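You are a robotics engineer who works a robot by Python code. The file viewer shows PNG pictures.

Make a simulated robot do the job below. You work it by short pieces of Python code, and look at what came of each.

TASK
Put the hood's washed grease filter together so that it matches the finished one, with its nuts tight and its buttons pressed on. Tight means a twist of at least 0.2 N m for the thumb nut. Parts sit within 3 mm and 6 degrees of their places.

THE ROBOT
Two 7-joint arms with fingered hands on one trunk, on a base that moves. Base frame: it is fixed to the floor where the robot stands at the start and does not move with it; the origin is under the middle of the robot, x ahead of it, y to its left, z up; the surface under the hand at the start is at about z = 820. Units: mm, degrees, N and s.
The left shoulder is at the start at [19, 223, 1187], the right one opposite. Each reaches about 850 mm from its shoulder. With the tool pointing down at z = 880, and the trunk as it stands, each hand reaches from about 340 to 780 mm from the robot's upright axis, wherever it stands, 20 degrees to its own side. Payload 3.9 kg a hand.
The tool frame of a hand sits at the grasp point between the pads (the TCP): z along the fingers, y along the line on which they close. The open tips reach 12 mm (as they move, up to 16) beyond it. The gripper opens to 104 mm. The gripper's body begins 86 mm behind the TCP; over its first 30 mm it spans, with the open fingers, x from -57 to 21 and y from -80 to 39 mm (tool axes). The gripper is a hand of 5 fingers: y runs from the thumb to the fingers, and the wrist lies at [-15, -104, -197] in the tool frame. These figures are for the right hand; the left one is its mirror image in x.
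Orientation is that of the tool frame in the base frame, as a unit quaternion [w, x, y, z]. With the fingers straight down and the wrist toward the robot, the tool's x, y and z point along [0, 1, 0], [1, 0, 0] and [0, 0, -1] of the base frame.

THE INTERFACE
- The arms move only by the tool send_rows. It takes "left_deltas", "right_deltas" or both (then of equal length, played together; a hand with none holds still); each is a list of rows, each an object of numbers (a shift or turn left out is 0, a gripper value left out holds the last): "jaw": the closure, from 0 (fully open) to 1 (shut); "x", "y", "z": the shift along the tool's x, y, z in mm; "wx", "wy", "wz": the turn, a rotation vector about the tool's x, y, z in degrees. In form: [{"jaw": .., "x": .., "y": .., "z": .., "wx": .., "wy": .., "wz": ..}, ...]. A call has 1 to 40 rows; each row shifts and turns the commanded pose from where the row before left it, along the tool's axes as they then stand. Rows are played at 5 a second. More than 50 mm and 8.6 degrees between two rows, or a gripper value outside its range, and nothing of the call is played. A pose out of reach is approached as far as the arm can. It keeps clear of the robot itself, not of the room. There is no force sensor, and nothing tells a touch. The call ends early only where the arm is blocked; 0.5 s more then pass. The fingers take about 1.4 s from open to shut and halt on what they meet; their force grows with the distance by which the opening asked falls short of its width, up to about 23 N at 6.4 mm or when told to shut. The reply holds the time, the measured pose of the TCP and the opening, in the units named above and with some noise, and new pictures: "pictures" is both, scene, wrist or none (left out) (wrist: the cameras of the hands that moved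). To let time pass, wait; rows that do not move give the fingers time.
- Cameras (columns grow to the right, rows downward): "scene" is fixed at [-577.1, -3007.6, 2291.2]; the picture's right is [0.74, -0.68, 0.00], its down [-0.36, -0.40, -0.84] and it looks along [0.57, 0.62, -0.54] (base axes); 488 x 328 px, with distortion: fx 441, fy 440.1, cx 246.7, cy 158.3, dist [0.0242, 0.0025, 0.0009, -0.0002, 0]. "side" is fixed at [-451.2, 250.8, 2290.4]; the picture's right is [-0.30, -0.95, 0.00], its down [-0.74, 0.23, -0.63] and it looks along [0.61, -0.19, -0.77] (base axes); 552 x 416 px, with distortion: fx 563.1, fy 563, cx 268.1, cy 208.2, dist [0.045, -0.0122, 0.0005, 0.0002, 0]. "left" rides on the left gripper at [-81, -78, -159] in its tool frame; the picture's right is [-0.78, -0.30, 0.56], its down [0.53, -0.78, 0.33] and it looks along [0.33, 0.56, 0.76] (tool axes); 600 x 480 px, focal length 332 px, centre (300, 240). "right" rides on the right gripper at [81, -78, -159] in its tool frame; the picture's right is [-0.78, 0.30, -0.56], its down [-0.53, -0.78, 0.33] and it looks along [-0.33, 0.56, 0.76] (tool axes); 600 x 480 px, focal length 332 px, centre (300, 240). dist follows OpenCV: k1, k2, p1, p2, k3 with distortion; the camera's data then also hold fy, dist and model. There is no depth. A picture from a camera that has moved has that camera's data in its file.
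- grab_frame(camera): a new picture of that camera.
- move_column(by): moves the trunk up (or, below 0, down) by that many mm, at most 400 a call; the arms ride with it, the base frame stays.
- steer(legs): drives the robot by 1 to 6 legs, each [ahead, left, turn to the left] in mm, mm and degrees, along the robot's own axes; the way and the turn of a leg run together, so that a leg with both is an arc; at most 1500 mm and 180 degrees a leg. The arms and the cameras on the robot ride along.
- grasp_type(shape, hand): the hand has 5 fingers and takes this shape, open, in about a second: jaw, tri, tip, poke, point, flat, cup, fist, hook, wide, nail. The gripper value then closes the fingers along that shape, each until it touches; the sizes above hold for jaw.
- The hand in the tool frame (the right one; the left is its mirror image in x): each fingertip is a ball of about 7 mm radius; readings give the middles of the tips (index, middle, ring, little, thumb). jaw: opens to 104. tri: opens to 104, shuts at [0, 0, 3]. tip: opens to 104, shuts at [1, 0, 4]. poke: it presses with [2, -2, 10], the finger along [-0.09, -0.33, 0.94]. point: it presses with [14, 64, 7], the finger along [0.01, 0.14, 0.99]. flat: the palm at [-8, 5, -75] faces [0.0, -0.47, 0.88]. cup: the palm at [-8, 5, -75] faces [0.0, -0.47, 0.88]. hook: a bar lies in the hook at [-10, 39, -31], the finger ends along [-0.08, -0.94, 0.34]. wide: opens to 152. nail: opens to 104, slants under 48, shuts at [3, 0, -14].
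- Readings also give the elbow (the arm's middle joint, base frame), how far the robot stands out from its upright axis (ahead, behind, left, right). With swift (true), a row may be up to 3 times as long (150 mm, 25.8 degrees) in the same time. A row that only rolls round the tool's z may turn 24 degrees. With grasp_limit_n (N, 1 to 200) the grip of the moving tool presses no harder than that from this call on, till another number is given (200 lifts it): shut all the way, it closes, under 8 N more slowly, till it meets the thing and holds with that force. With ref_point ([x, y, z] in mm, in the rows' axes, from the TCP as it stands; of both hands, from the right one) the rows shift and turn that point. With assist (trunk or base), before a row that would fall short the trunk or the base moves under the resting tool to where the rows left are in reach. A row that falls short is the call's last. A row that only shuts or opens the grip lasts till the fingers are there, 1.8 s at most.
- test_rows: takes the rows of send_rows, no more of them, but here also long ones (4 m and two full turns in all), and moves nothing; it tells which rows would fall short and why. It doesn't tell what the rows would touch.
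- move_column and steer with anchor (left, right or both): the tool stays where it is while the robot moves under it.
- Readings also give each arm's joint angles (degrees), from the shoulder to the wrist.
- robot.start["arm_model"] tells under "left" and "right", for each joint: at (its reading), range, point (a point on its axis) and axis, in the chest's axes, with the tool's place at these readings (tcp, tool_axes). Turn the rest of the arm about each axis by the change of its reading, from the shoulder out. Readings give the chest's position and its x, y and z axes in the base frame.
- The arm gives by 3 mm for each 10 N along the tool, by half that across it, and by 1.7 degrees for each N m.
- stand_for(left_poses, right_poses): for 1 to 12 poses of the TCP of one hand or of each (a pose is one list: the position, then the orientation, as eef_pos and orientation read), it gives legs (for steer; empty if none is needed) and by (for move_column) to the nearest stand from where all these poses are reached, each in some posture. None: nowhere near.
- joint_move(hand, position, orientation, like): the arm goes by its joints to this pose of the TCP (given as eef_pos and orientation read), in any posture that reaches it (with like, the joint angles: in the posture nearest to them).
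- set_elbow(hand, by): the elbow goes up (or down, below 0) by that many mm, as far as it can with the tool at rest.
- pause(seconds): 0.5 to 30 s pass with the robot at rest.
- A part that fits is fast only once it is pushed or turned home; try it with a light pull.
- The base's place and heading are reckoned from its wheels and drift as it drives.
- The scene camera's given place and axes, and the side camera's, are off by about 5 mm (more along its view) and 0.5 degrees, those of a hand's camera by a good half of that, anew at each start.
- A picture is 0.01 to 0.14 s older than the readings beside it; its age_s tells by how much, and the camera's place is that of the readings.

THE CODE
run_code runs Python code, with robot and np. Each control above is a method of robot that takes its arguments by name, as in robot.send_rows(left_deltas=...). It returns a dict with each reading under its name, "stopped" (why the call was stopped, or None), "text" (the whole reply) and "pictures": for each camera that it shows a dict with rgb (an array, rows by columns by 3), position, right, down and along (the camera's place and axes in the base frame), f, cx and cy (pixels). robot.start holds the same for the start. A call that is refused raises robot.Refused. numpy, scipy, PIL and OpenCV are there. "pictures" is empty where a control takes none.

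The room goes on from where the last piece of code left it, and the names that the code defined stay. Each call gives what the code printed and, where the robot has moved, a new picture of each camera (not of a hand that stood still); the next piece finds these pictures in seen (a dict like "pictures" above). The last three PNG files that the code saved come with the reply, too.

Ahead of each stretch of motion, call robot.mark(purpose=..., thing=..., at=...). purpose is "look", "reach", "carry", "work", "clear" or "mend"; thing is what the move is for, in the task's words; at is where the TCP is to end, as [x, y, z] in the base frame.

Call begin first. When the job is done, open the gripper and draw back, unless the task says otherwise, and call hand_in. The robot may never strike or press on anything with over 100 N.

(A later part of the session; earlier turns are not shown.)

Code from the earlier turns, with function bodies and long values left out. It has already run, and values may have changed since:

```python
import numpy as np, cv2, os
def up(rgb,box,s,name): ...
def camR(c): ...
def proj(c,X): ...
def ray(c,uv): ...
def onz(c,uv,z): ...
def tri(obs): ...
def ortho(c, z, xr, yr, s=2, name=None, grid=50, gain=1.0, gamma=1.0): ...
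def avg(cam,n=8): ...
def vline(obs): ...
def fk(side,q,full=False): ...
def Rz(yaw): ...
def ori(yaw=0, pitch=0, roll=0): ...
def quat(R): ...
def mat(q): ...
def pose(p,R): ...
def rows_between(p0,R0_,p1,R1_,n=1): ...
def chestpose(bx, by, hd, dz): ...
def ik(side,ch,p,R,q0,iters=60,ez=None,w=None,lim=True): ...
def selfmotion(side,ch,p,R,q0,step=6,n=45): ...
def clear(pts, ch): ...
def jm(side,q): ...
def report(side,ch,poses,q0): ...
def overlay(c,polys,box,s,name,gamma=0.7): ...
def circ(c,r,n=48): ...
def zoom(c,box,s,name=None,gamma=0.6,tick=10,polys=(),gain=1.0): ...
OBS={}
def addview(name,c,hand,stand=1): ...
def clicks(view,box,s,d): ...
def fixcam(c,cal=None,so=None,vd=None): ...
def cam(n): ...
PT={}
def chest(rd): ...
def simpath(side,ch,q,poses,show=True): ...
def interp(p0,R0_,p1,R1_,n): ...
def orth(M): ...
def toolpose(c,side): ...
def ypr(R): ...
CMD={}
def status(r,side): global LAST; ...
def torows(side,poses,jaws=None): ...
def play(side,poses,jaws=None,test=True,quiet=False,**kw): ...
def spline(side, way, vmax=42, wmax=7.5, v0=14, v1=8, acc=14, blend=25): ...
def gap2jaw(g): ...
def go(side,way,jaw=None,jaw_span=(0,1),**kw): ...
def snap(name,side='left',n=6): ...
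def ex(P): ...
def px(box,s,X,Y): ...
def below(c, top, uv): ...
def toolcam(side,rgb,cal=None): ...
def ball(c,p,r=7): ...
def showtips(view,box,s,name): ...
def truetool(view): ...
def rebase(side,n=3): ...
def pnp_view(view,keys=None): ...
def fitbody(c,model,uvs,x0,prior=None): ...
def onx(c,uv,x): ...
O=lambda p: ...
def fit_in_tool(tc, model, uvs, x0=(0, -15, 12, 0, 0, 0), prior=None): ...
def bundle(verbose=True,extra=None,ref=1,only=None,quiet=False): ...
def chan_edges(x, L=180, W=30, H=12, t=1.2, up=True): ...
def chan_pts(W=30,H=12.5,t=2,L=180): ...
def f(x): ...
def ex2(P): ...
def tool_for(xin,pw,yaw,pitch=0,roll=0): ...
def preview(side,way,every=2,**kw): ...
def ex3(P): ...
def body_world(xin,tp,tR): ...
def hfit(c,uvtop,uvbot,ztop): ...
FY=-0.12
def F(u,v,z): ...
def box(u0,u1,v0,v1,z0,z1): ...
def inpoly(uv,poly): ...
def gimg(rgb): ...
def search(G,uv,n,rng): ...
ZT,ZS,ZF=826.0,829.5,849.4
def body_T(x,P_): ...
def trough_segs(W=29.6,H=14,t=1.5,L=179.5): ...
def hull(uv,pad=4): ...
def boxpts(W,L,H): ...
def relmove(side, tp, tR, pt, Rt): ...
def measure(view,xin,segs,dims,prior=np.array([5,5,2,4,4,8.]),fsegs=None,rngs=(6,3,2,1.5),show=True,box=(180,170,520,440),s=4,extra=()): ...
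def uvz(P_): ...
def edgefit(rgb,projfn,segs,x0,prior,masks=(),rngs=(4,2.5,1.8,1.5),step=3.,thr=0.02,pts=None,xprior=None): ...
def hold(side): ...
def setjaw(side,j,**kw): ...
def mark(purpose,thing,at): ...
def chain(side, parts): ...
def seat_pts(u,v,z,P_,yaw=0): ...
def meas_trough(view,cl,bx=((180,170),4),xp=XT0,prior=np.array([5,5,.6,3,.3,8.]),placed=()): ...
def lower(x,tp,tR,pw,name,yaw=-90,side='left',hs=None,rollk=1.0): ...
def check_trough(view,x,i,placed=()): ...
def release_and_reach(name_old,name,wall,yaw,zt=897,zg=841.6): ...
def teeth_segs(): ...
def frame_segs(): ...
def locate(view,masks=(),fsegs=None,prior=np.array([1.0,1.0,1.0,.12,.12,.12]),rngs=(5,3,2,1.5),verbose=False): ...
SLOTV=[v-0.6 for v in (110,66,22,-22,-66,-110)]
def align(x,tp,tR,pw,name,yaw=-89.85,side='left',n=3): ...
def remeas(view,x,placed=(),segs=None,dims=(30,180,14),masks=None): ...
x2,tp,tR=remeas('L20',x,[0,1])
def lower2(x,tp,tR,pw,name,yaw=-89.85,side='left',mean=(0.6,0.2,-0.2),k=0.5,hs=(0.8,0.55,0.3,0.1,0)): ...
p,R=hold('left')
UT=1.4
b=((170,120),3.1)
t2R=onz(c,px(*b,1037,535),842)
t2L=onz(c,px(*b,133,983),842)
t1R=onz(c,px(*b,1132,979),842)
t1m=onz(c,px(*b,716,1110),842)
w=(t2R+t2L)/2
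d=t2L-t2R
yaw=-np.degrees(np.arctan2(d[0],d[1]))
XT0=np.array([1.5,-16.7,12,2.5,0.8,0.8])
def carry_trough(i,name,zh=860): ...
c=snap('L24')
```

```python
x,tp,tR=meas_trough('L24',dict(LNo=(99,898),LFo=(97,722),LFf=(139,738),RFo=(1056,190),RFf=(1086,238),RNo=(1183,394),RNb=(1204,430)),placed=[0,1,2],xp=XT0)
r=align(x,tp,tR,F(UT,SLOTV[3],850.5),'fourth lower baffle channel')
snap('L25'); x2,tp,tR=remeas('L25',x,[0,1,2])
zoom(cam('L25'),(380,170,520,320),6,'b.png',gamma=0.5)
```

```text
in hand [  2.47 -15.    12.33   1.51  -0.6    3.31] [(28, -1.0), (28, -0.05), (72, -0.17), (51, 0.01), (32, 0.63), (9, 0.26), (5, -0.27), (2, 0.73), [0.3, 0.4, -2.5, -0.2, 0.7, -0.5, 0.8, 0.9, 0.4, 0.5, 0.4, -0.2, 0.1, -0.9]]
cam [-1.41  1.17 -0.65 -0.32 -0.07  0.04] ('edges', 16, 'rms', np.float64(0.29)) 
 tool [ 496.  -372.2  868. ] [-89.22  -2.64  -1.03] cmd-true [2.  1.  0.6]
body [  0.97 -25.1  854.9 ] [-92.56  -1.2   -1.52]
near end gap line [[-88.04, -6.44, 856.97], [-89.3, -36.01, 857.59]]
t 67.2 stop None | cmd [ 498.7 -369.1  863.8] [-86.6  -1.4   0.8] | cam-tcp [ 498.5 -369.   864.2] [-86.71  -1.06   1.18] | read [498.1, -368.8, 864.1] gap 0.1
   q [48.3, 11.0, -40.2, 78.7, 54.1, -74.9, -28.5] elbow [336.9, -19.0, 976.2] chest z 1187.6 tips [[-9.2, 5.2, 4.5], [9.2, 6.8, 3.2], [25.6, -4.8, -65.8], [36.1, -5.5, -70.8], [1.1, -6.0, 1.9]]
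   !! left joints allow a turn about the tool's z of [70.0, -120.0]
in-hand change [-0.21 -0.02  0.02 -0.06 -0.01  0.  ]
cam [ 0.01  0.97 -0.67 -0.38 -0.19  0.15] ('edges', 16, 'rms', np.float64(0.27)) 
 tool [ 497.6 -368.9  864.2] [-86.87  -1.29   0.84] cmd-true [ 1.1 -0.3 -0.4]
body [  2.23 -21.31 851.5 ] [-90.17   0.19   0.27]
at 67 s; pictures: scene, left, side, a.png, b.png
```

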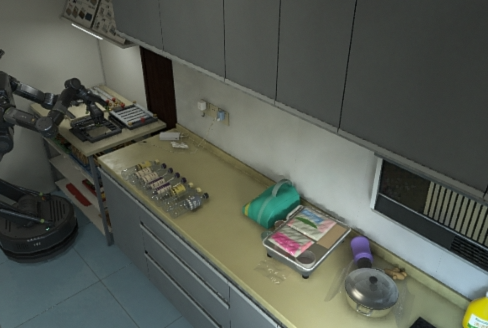

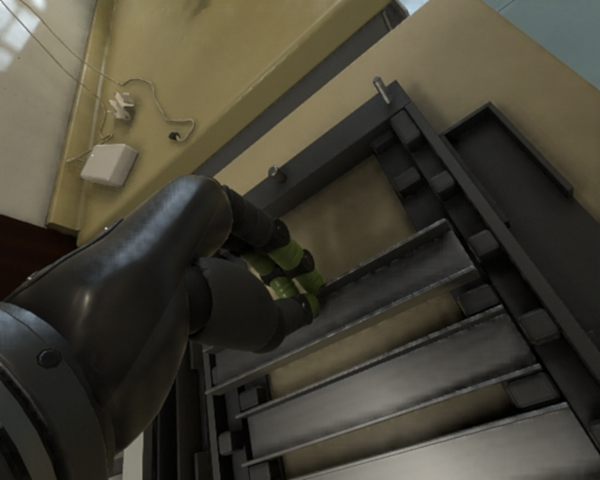

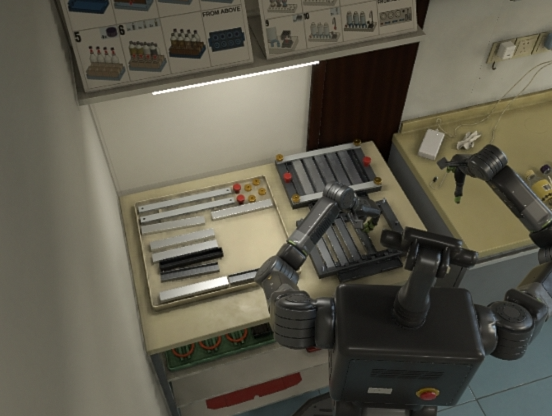

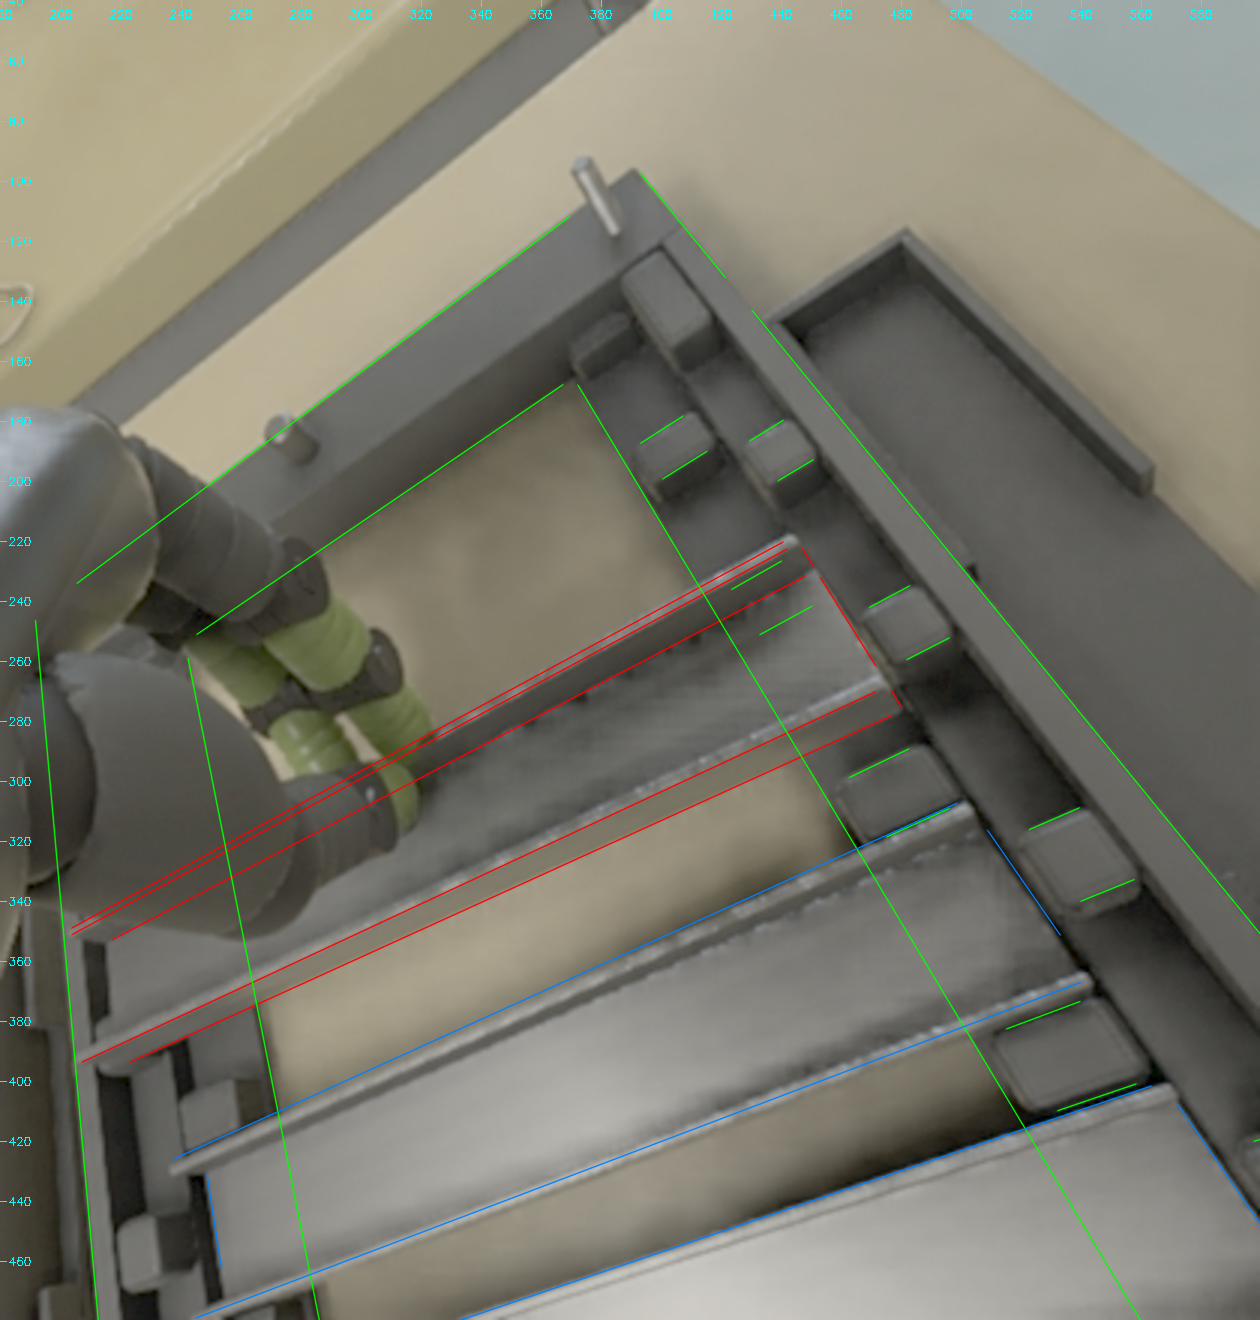

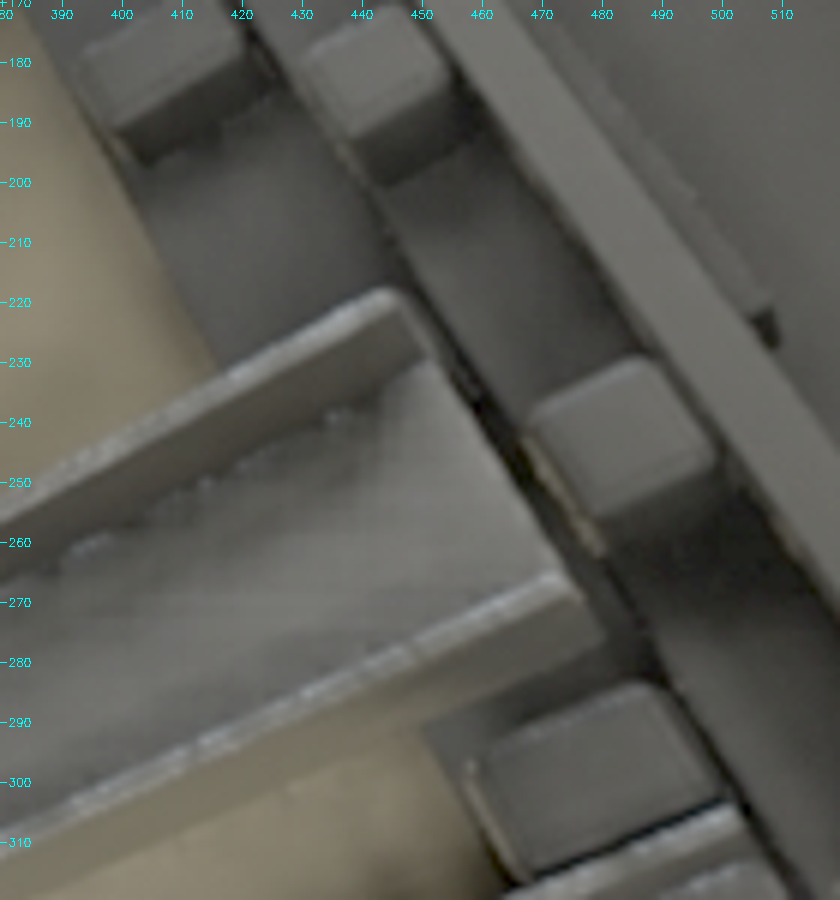

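```python
SLOTV=[v-0.3 for v in (110,66,22,-22,-66,-110)]
r=lower2(x2,tp,tR,F(1.25,SLOTV[3],ZS),'fourth lower baffle channel',mean=(1.0,0,-0.2))
snap('L26'); check_trough('L26',x2,3,[0,1,2])
```

```text
t 68.9 stop None | cmd [ 497.8 -369.9  841.9] [-86.4  -1.6   0.5] | cam-tcp [ 495.9 -369.   841.5] [-86.67  -1.41   0.69] | read [497.5, -369.6, 839.1] gap 0.1
   q [46.6, 10.6, -40.5, 76.6, 53.9, -72.2, -30.4] elbow [334.8, -19.4, 969.3] chest z 1187.6 tips [[-9.2, 5.2, 4.5], [9.2, 6.8, 3.2], [25.6, -4.8, -65.8], [36.1, -5.5, -70.8], [1.1, -6.0, 1.9]]
   !! left joints allow a turn about the tool's z of [60.0, -110.0]
cam [-1.75  0.35  0.55 -0.32 -0.28  0.06] ('edges', 17, 'rms', np.float64(0.34)) 
 tool [ 496.4 -370.2  841.7] [-86.9   -1.52   0.35] cmd-true [1.4 0.2 0.2]
body if unmoved in hand [  0.92 -22.7  828.96] [-9.021e+01 -6.000e-02 -2.100e-01]
at 69 s; pictures: scene, left, side, a.png
```

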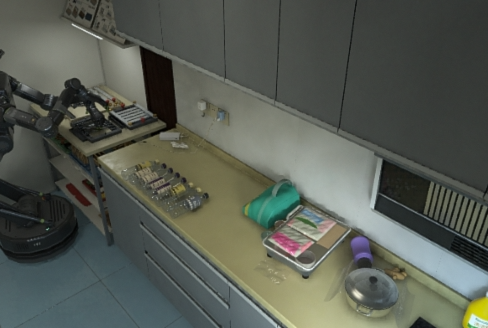

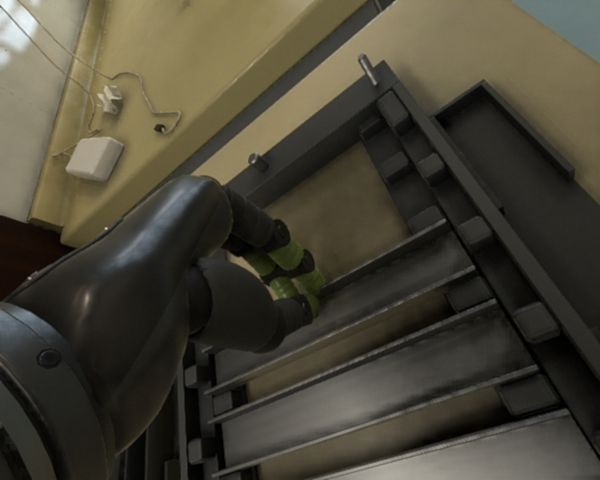

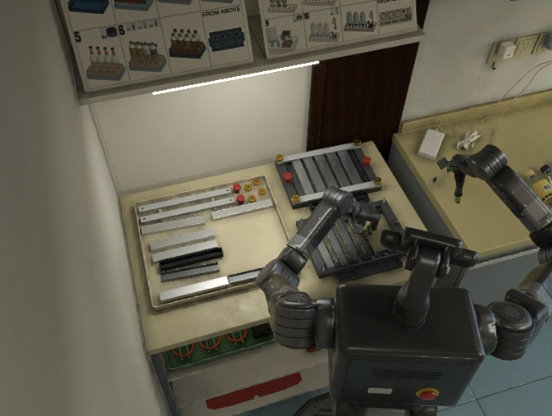

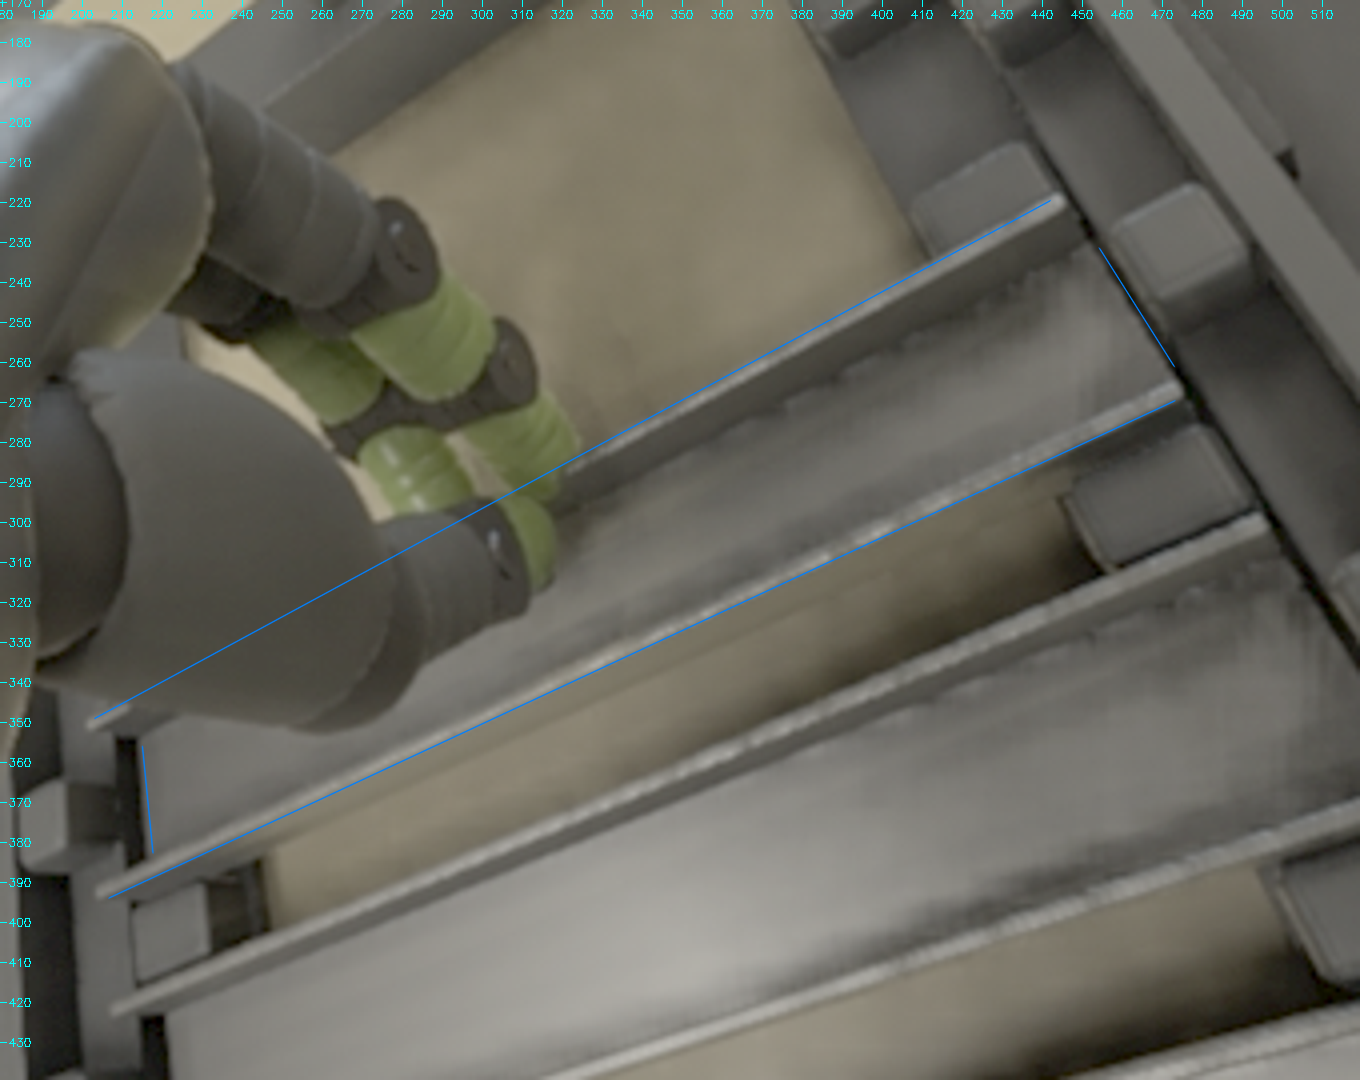

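```python
b=((170,120),3.1)
clicks('L23',(170,120),3.1,dict(t2RF=(838,282),t2RN=(939,420))); OBS[('L23','t2LF')]=px(*b,103,739); PT['t2LF']=t2L.copy(); PT['t2RF']=t2R.copy()
pnp_view('L23'); c=cam('L23')
t1R=onz(c,px(*b,882,604),842); t1L=onz(c,px(*b,56,999),842); print(t1R,t1L)
del OBS[('L23','t2LF')]
w=(t1R+t1L)/2; d=t1L-t1R; yaw=-np.degrees(np.arctan2(d[0],d[1])); print(w,yaw)
preview('left',[(hold('left')[0]+[0,0,55],hold('left')[1]),([w[0]+1,w[1],892],ori(yaw,-3)),([w[0]+1,w[1],841.6],ori(yaw,-3))],every=4)
r=release_and_reach('fourth lower baffle channel','fifth lower baffle channel',[w[0]-0.5,w[1]],yaw)
c=snap('L27'); zoom(c,(100,120,600,480),2.7,'a.png',gamma=0.7)
```

```text
L23 vd [ 0.21 -0.48  0.06 -0.08 -0.01 -0.11] rms 0.33
[466.0930282  -89.19216512 842.        ] [472.39717813  90.48582705 842.        ]
[4.69245103e+02 6.46830964e-01 8.42000000e+02] -2.0094452006398558
[ 498. -370.  855.] -86.0 [ 48.  11. -40.  77.  54. -74. -29.] 0.0 [334. -20. 973.]
[ 491. -274.  896.] -64.0 [ 39.  24. -34. 104.  45. -80.  -2.] 0.0 [315.  65. 954.]
[ 481. -146.  894.] -35.0 [ 22.  36. -22. 123.  32. -85.  22.] 0.0 [257. 157. 942.]
[472. -19. 892.] -6.0 [  3.  44.  -4. 133.  23. -89.  41.] 0.0 [190. 223. 952.]
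[470.   1. 842.] -2.0 [ -5.  42.  -3. 129.  16. -81.  44.] 0.0 [155. 228. 944.]
t 75.6 stop None | cmd [4.707e+02 6.000e-01 8.416e+02] [-2. -3.  0.] | cam-tcp [4.716e+02 4.000e-01 8.426e+02] [-2.13 -2.93  0.21] | read [472.7, 0.5, 840.7] gap 13.8
   q [-4.8, 41.1, -2.6, 128.7, 16.1, -81.6, 42.3] elbow [152.1, 224.1, 940.8] chest z 1187.8 tips [[-7.9, 12.5, 3.9], [9.3, 13.6, 4.2], [24.2, -7.5, -54.4], [35.5, -9.5, -62.3], [-0.1, -13.8, 3.7]]
   !! left joints allow a turn about the tool's z of [240.0, -80.0]
at 76 s; pictures: scene, left, side, a.png
```

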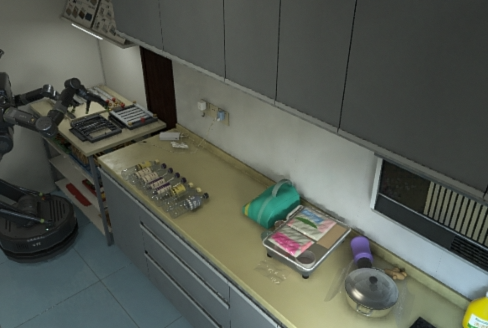

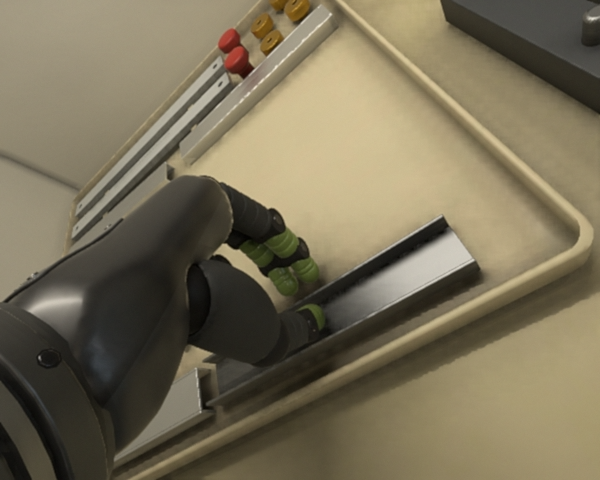

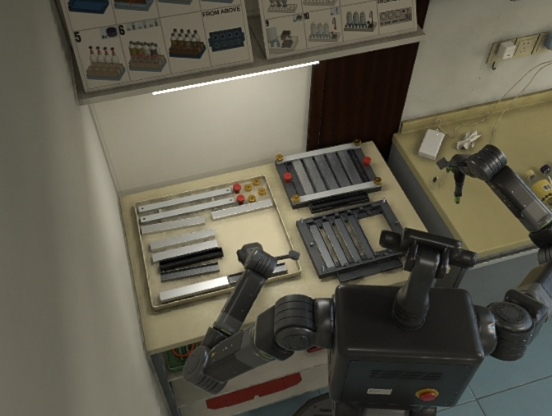

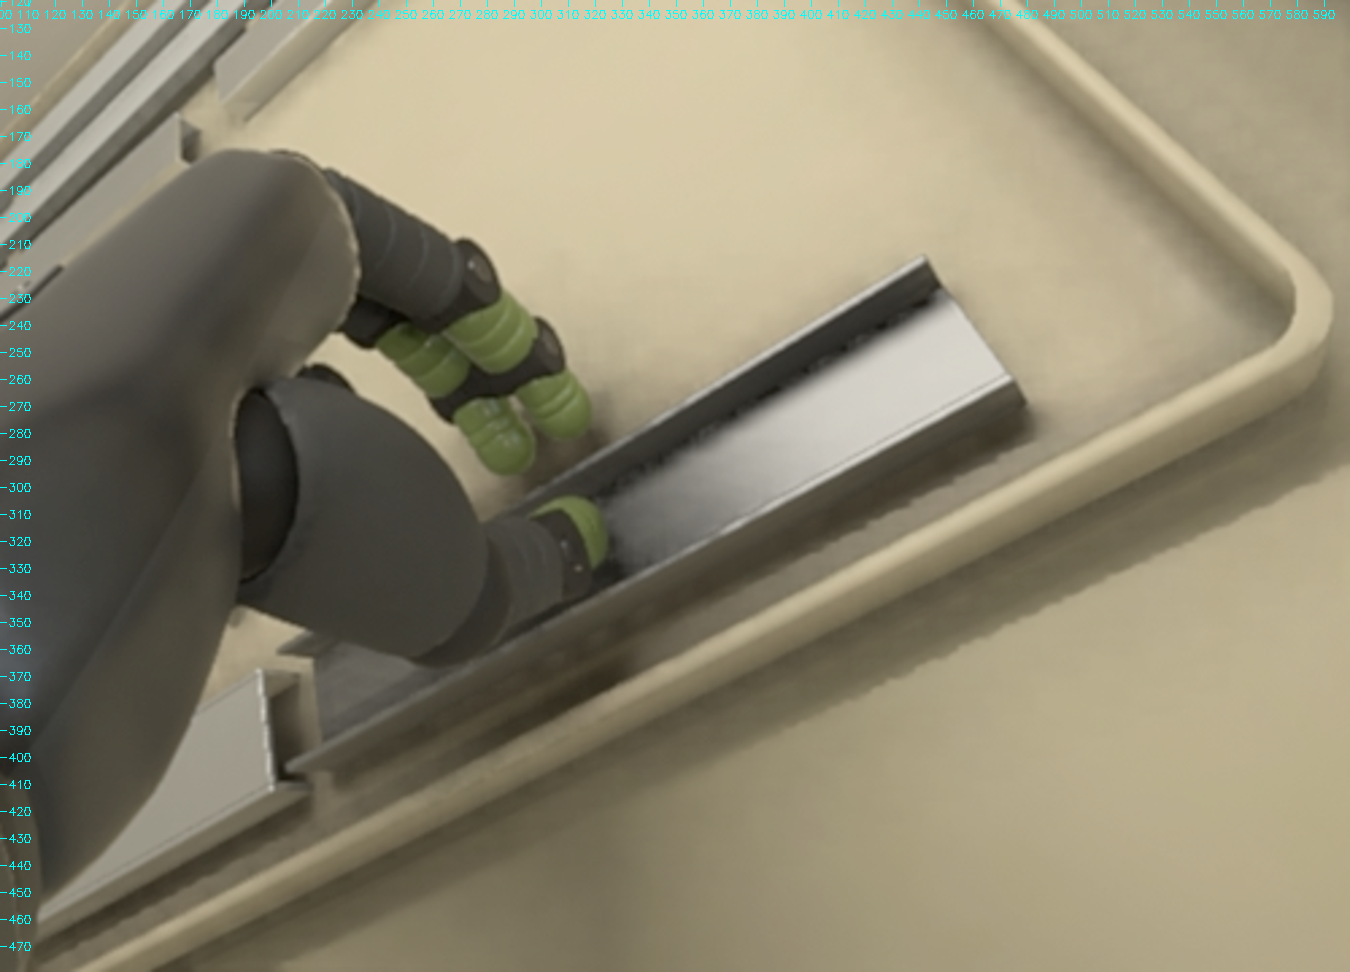

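```python
XT0=np.array([1.2,-16.3,12,2.3,0.4,1.8]); UT=1.25
r=carry_trough(4,'fifth lower baffle channel',zh=856)
c=snap('L28'); zoom(c,(180,170,520,440),4,'a.png',gamma=0.5)
```

```text
t 76.7 stop None | cmd [4.707e+02 6.000e-01 8.416e+02] [-2. -3.  0.] | cam-tcp [4.704e+02 4.000e-01 8.425e+02] [-2.1  -2.82  0.21] | read [471.4, 0.8, 841.7] gap 2.0
   q [-5.0, 41.1, -2.5, 128.9, 16.1, -81.7, 42.4] elbow [151.4, 222.1, 933.6] chest z 1187.8 tips [[-8.0, 5.5, 3.4], [8.6, 5.3, 3.3], [25.0, -7.3, -57.2], [36.6, -7.4, -64.4], [-1.0, -7.0, 2.5]]
   !! left joints allow a turn about the tool's z of [240.0, -80.0]
t 81.5 stop None | cmd [ 498.2 -414.6  868.5] [-88.2  -2.3  -0.4] | cam-tcp [ 497.9 -412.9  869. ] [-88.37  -1.99  -0.31] | read [497.4, -414.3, 868.1] gap 0.9
   q [52.9, 5.3, -42.3, 69.3, 55.9, -72.3, -30.4] elbow [341.3, -54.5, 993.5] chest z 1188.2 tips [[-9.1, 6.3, 4.2], [8.3, 4.5, 3.2], [24.9, -3.6, -65.2], [36.7, -5.7, -70.0], [-1.4, -6.7, 1.0]]
   !! left joints allow a turn about the tool's z of [50.0, -110.0]
at 81 s; pictures: scene, left, side, a.png
```

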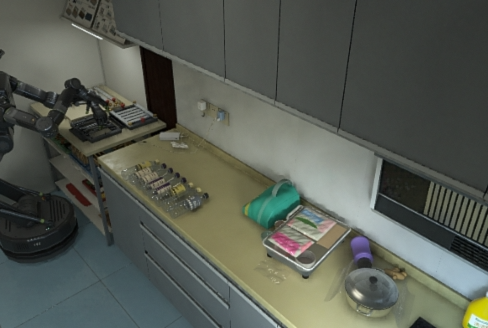

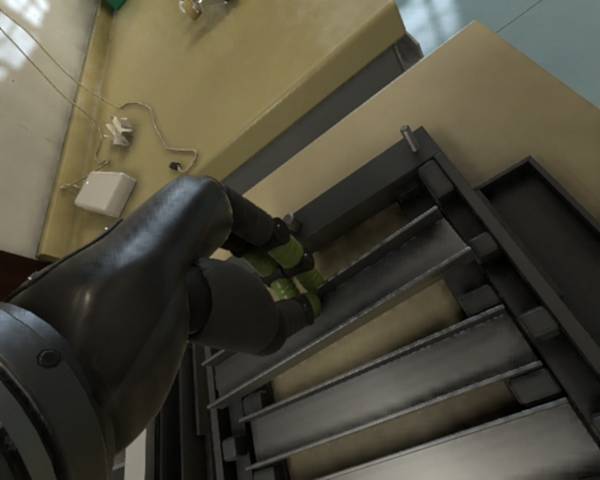

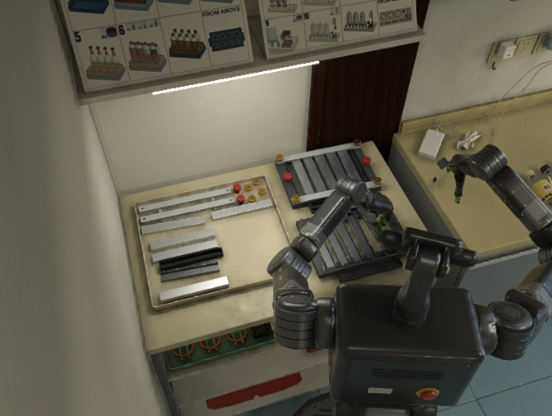

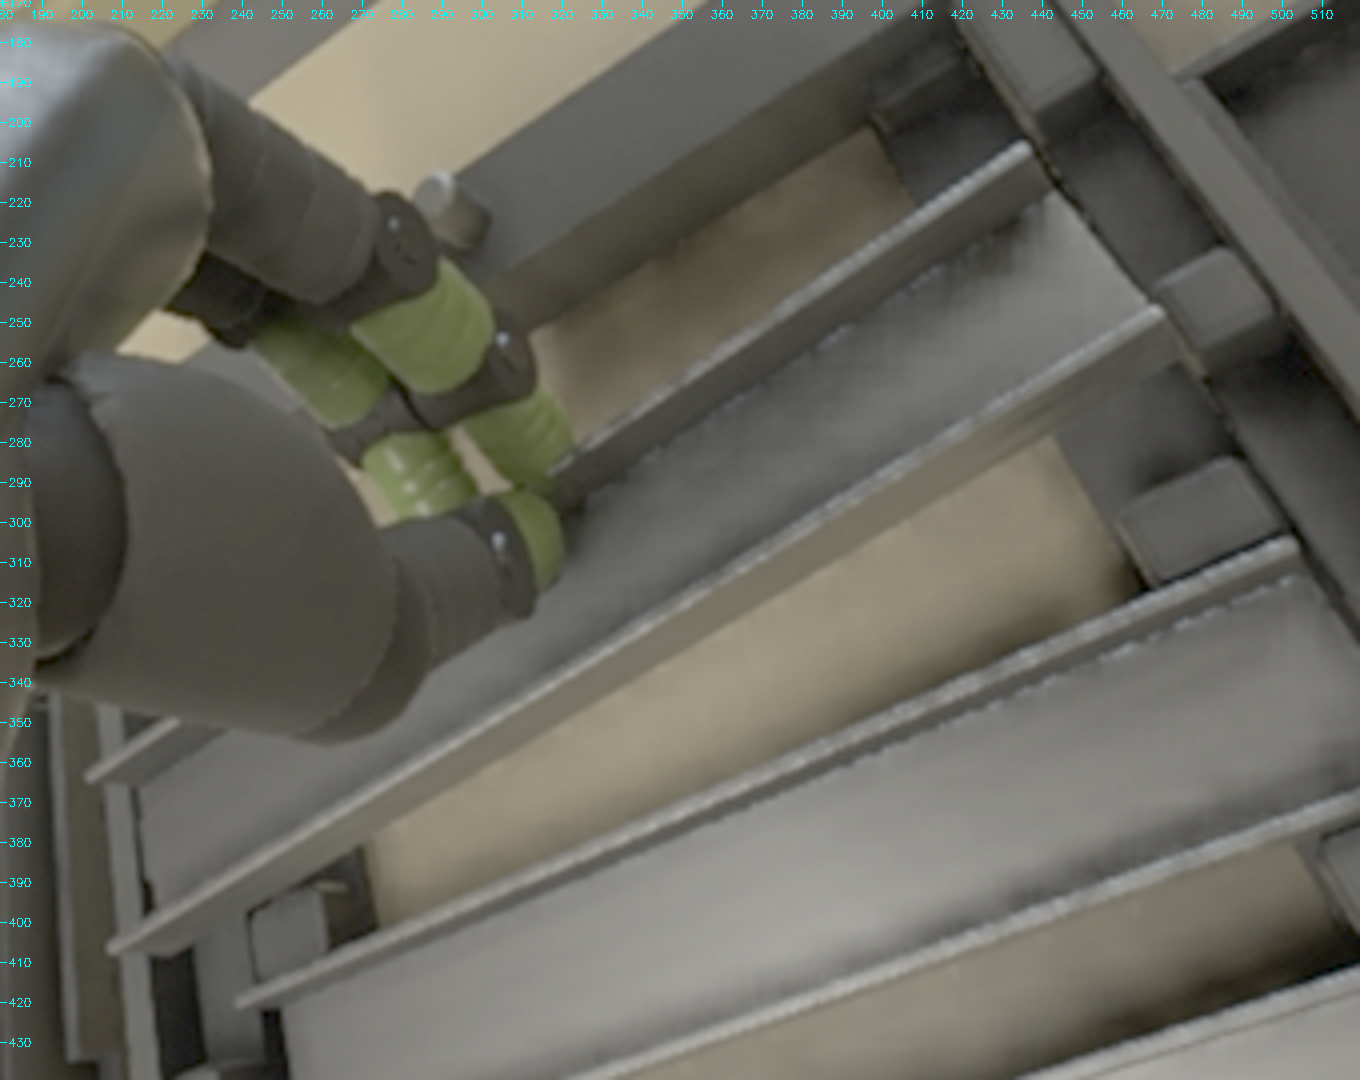

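```python
x,tp,tR=meas_trough('L28',dict(LNo=(106,955),LFo=(83,774),LFf=(134,789),RFo=(1024,140),RFf=(1057,191),RNo=(1165,315),RNb=(1187,358)),placed=[0,1,2,3],xp=XT0); os.remove('a.png')
def align(x,tp,tR,pw,name,yaw=-89.85,side='left',n=3,mean=(1.0,0,-0.2),k=0.6):
    pt,Rt=tool_for(x,pw,yaw+FY); p,R=relmove(side,tp,tR,pt,Rt); p=p+k*(np.array(mean)-(CMD[side][0]-tp)); mark('carry',name,pt)
    return play(side,interp(*CMD[side],p,R,n))
r=align(x,tp,tR,F(UT,SLOTV[4]+0.3,850.5),'fifth lower baffle channel')
snap('L29'); x2,tp,tR=remeas('L29',x,[0,1,2,3])
zoom(cam('L29'),(380,170,520,320),6,'b.png',gamma=0.5)
```

```text
in hand [  0.72 -15.23  11.47   1.48   0.53  -2.78] [(35, -0.72), (38, 0.11), (72, -0.26), (69, 0.05), (37, 0.68), (9, 0.13), (5, 0.2), (4, -0.18), [1.2, 0.2, 0.1, 0.0, 1.5, -0.3, 0.4, 0.4, -0.7, -0.5, 0.9, -0.1, -0.0, -1.4]]
cam [-0.18  0.53 -0.26 -0.36 -0.05  0.16] ('edges', 12, 'rms', np.float64(0.33)) 
 tool [ 497.4 -413.4  869.2] [-88.47  -2.3   -0.54] cmd-true [ 0.8 -1.2 -0.7]
body [ 7.0000e-01 -6.5940e+01  8.5712e+02] [-8.57e+01 -8.10e-01 -8.00e-02]
near end gap line [[-89.92, -58.1, 857.04], [-87.64, -87.61, 857.46]]
t 82.6 stop None | cmd [ 497.8 -414.1  861.9] [-92.4  -1.5  -0.4] | cam-tcp [ 497.3 -412.8  862.4] [-9.265e+01 -1.370e+00  3.000e-02] | read [498.5, -414.3, 862.4] gap 0.9
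   q [53.8, 4.5, -42.7, 66.1, 58.3, -73.0, -36.1] elbow [342.9, -58.9, 994.3] chest z 1188.2 tips [[-9.1, 6.3, 4.2], [8.3, 4.5, 3.2], [24.9, -3.6, -65.2], [36.7, -5.7, -70.0], [-1.4, -6.7, 1.0]]
   !! left joints allow a turn about the tool's z of [40.0, -110.0]
in-hand change [-0.13  0.01  0.02 -0.1   0.    0.04]
cam [-0.11  0.27 -0.04 -0.34 -0.04  0.08] ('edges', 13, 'rms', np.float64(0.46)) 
 tool [ 496.8 -413.6  862.6] [-92.79  -1.64  -0.14] cmd-true [ 1.  -0.5 -0.6]
body [  1.15 -66.01 850.66] [-90.05  -0.26   0.35]
at 83 s; pictures: scene, left, side, b.png
```

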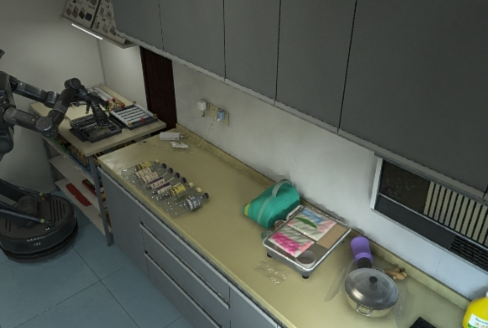

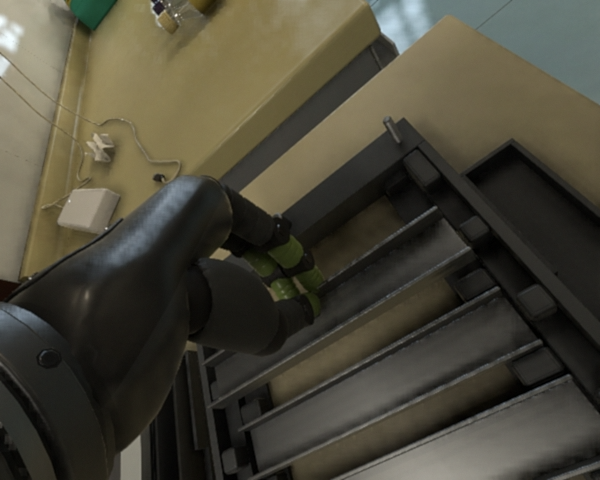

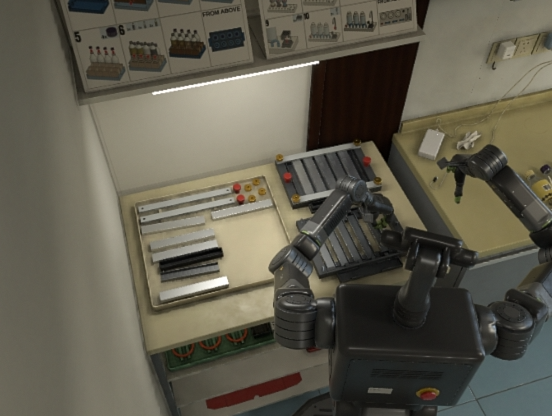

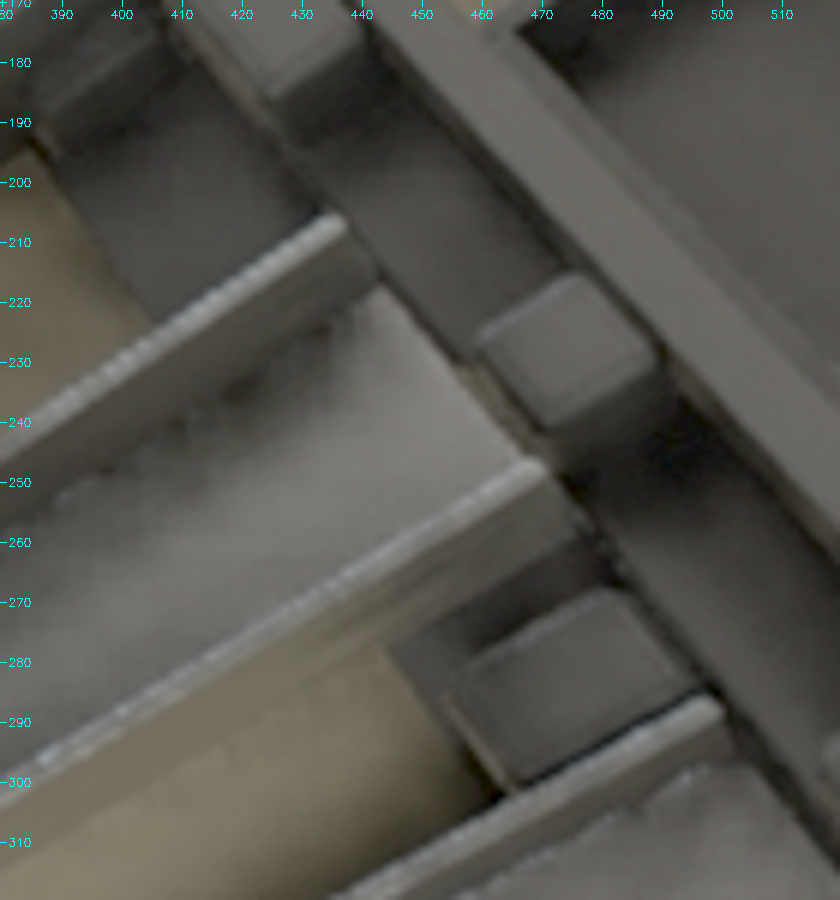

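```python
r=lower2(x2,tp,tR,F(1.15,SLOTV[4]+0.4,ZS),'fifth lower baffle channel',mean=(1.0,-0.2,-0.2))
snap('L30'); check_trough('L30',x2,4,[0,1,2,3])
S2=avg('side',10)
ortho(S2,842,(420,860),(-150,350),2.6,'b.png',gamma=0.8)
ortho(cam('L0'),842,(420,860),(-150,350),2.6,'c.png',gamma=0.7)
```

```text
t 83.8 stop None | cmd [ 497.9 -413.9  840.9] [-92.3  -1.2  -0.7] | cam-tcp [ 497.9 -413.4  848.9] [-92.13  -1.24  -0.24] | read [498.3, -415.9, 846.6] gap 1.2
   q [53.1, 3.9, -42.9, 63.7, 58.0, -71.2, -37.4] elbow [343.4, -65.0, 995.2] chest z 1187.8 tips [[-9.1, 6.3, 4.2], [9.1, 5.1, 1.7], [24.9, -3.6, -65.2], [36.7, -5.7, -70.0], [-1.4, -6.7, 1.0]]
   !! left joints allow a turn about the tool's z of [40.0, -110.0]
cam [-0.18 -4.18 -1.2   0.62  0.03 -1.  ] ('edges', 13, 'rms', np.float64(0.42)) 
 tool [ 496.9 -414.3  851.3] [-92.53  -0.44   0.53] cmd-true [  1.    0.5 -10.4]
body if unmoved in hand [  1.34 -66.55 839.72] [-89.78   0.9    1.08]
at 84 s; pictures: scene, left, side, a.png, b.png, c.png
```

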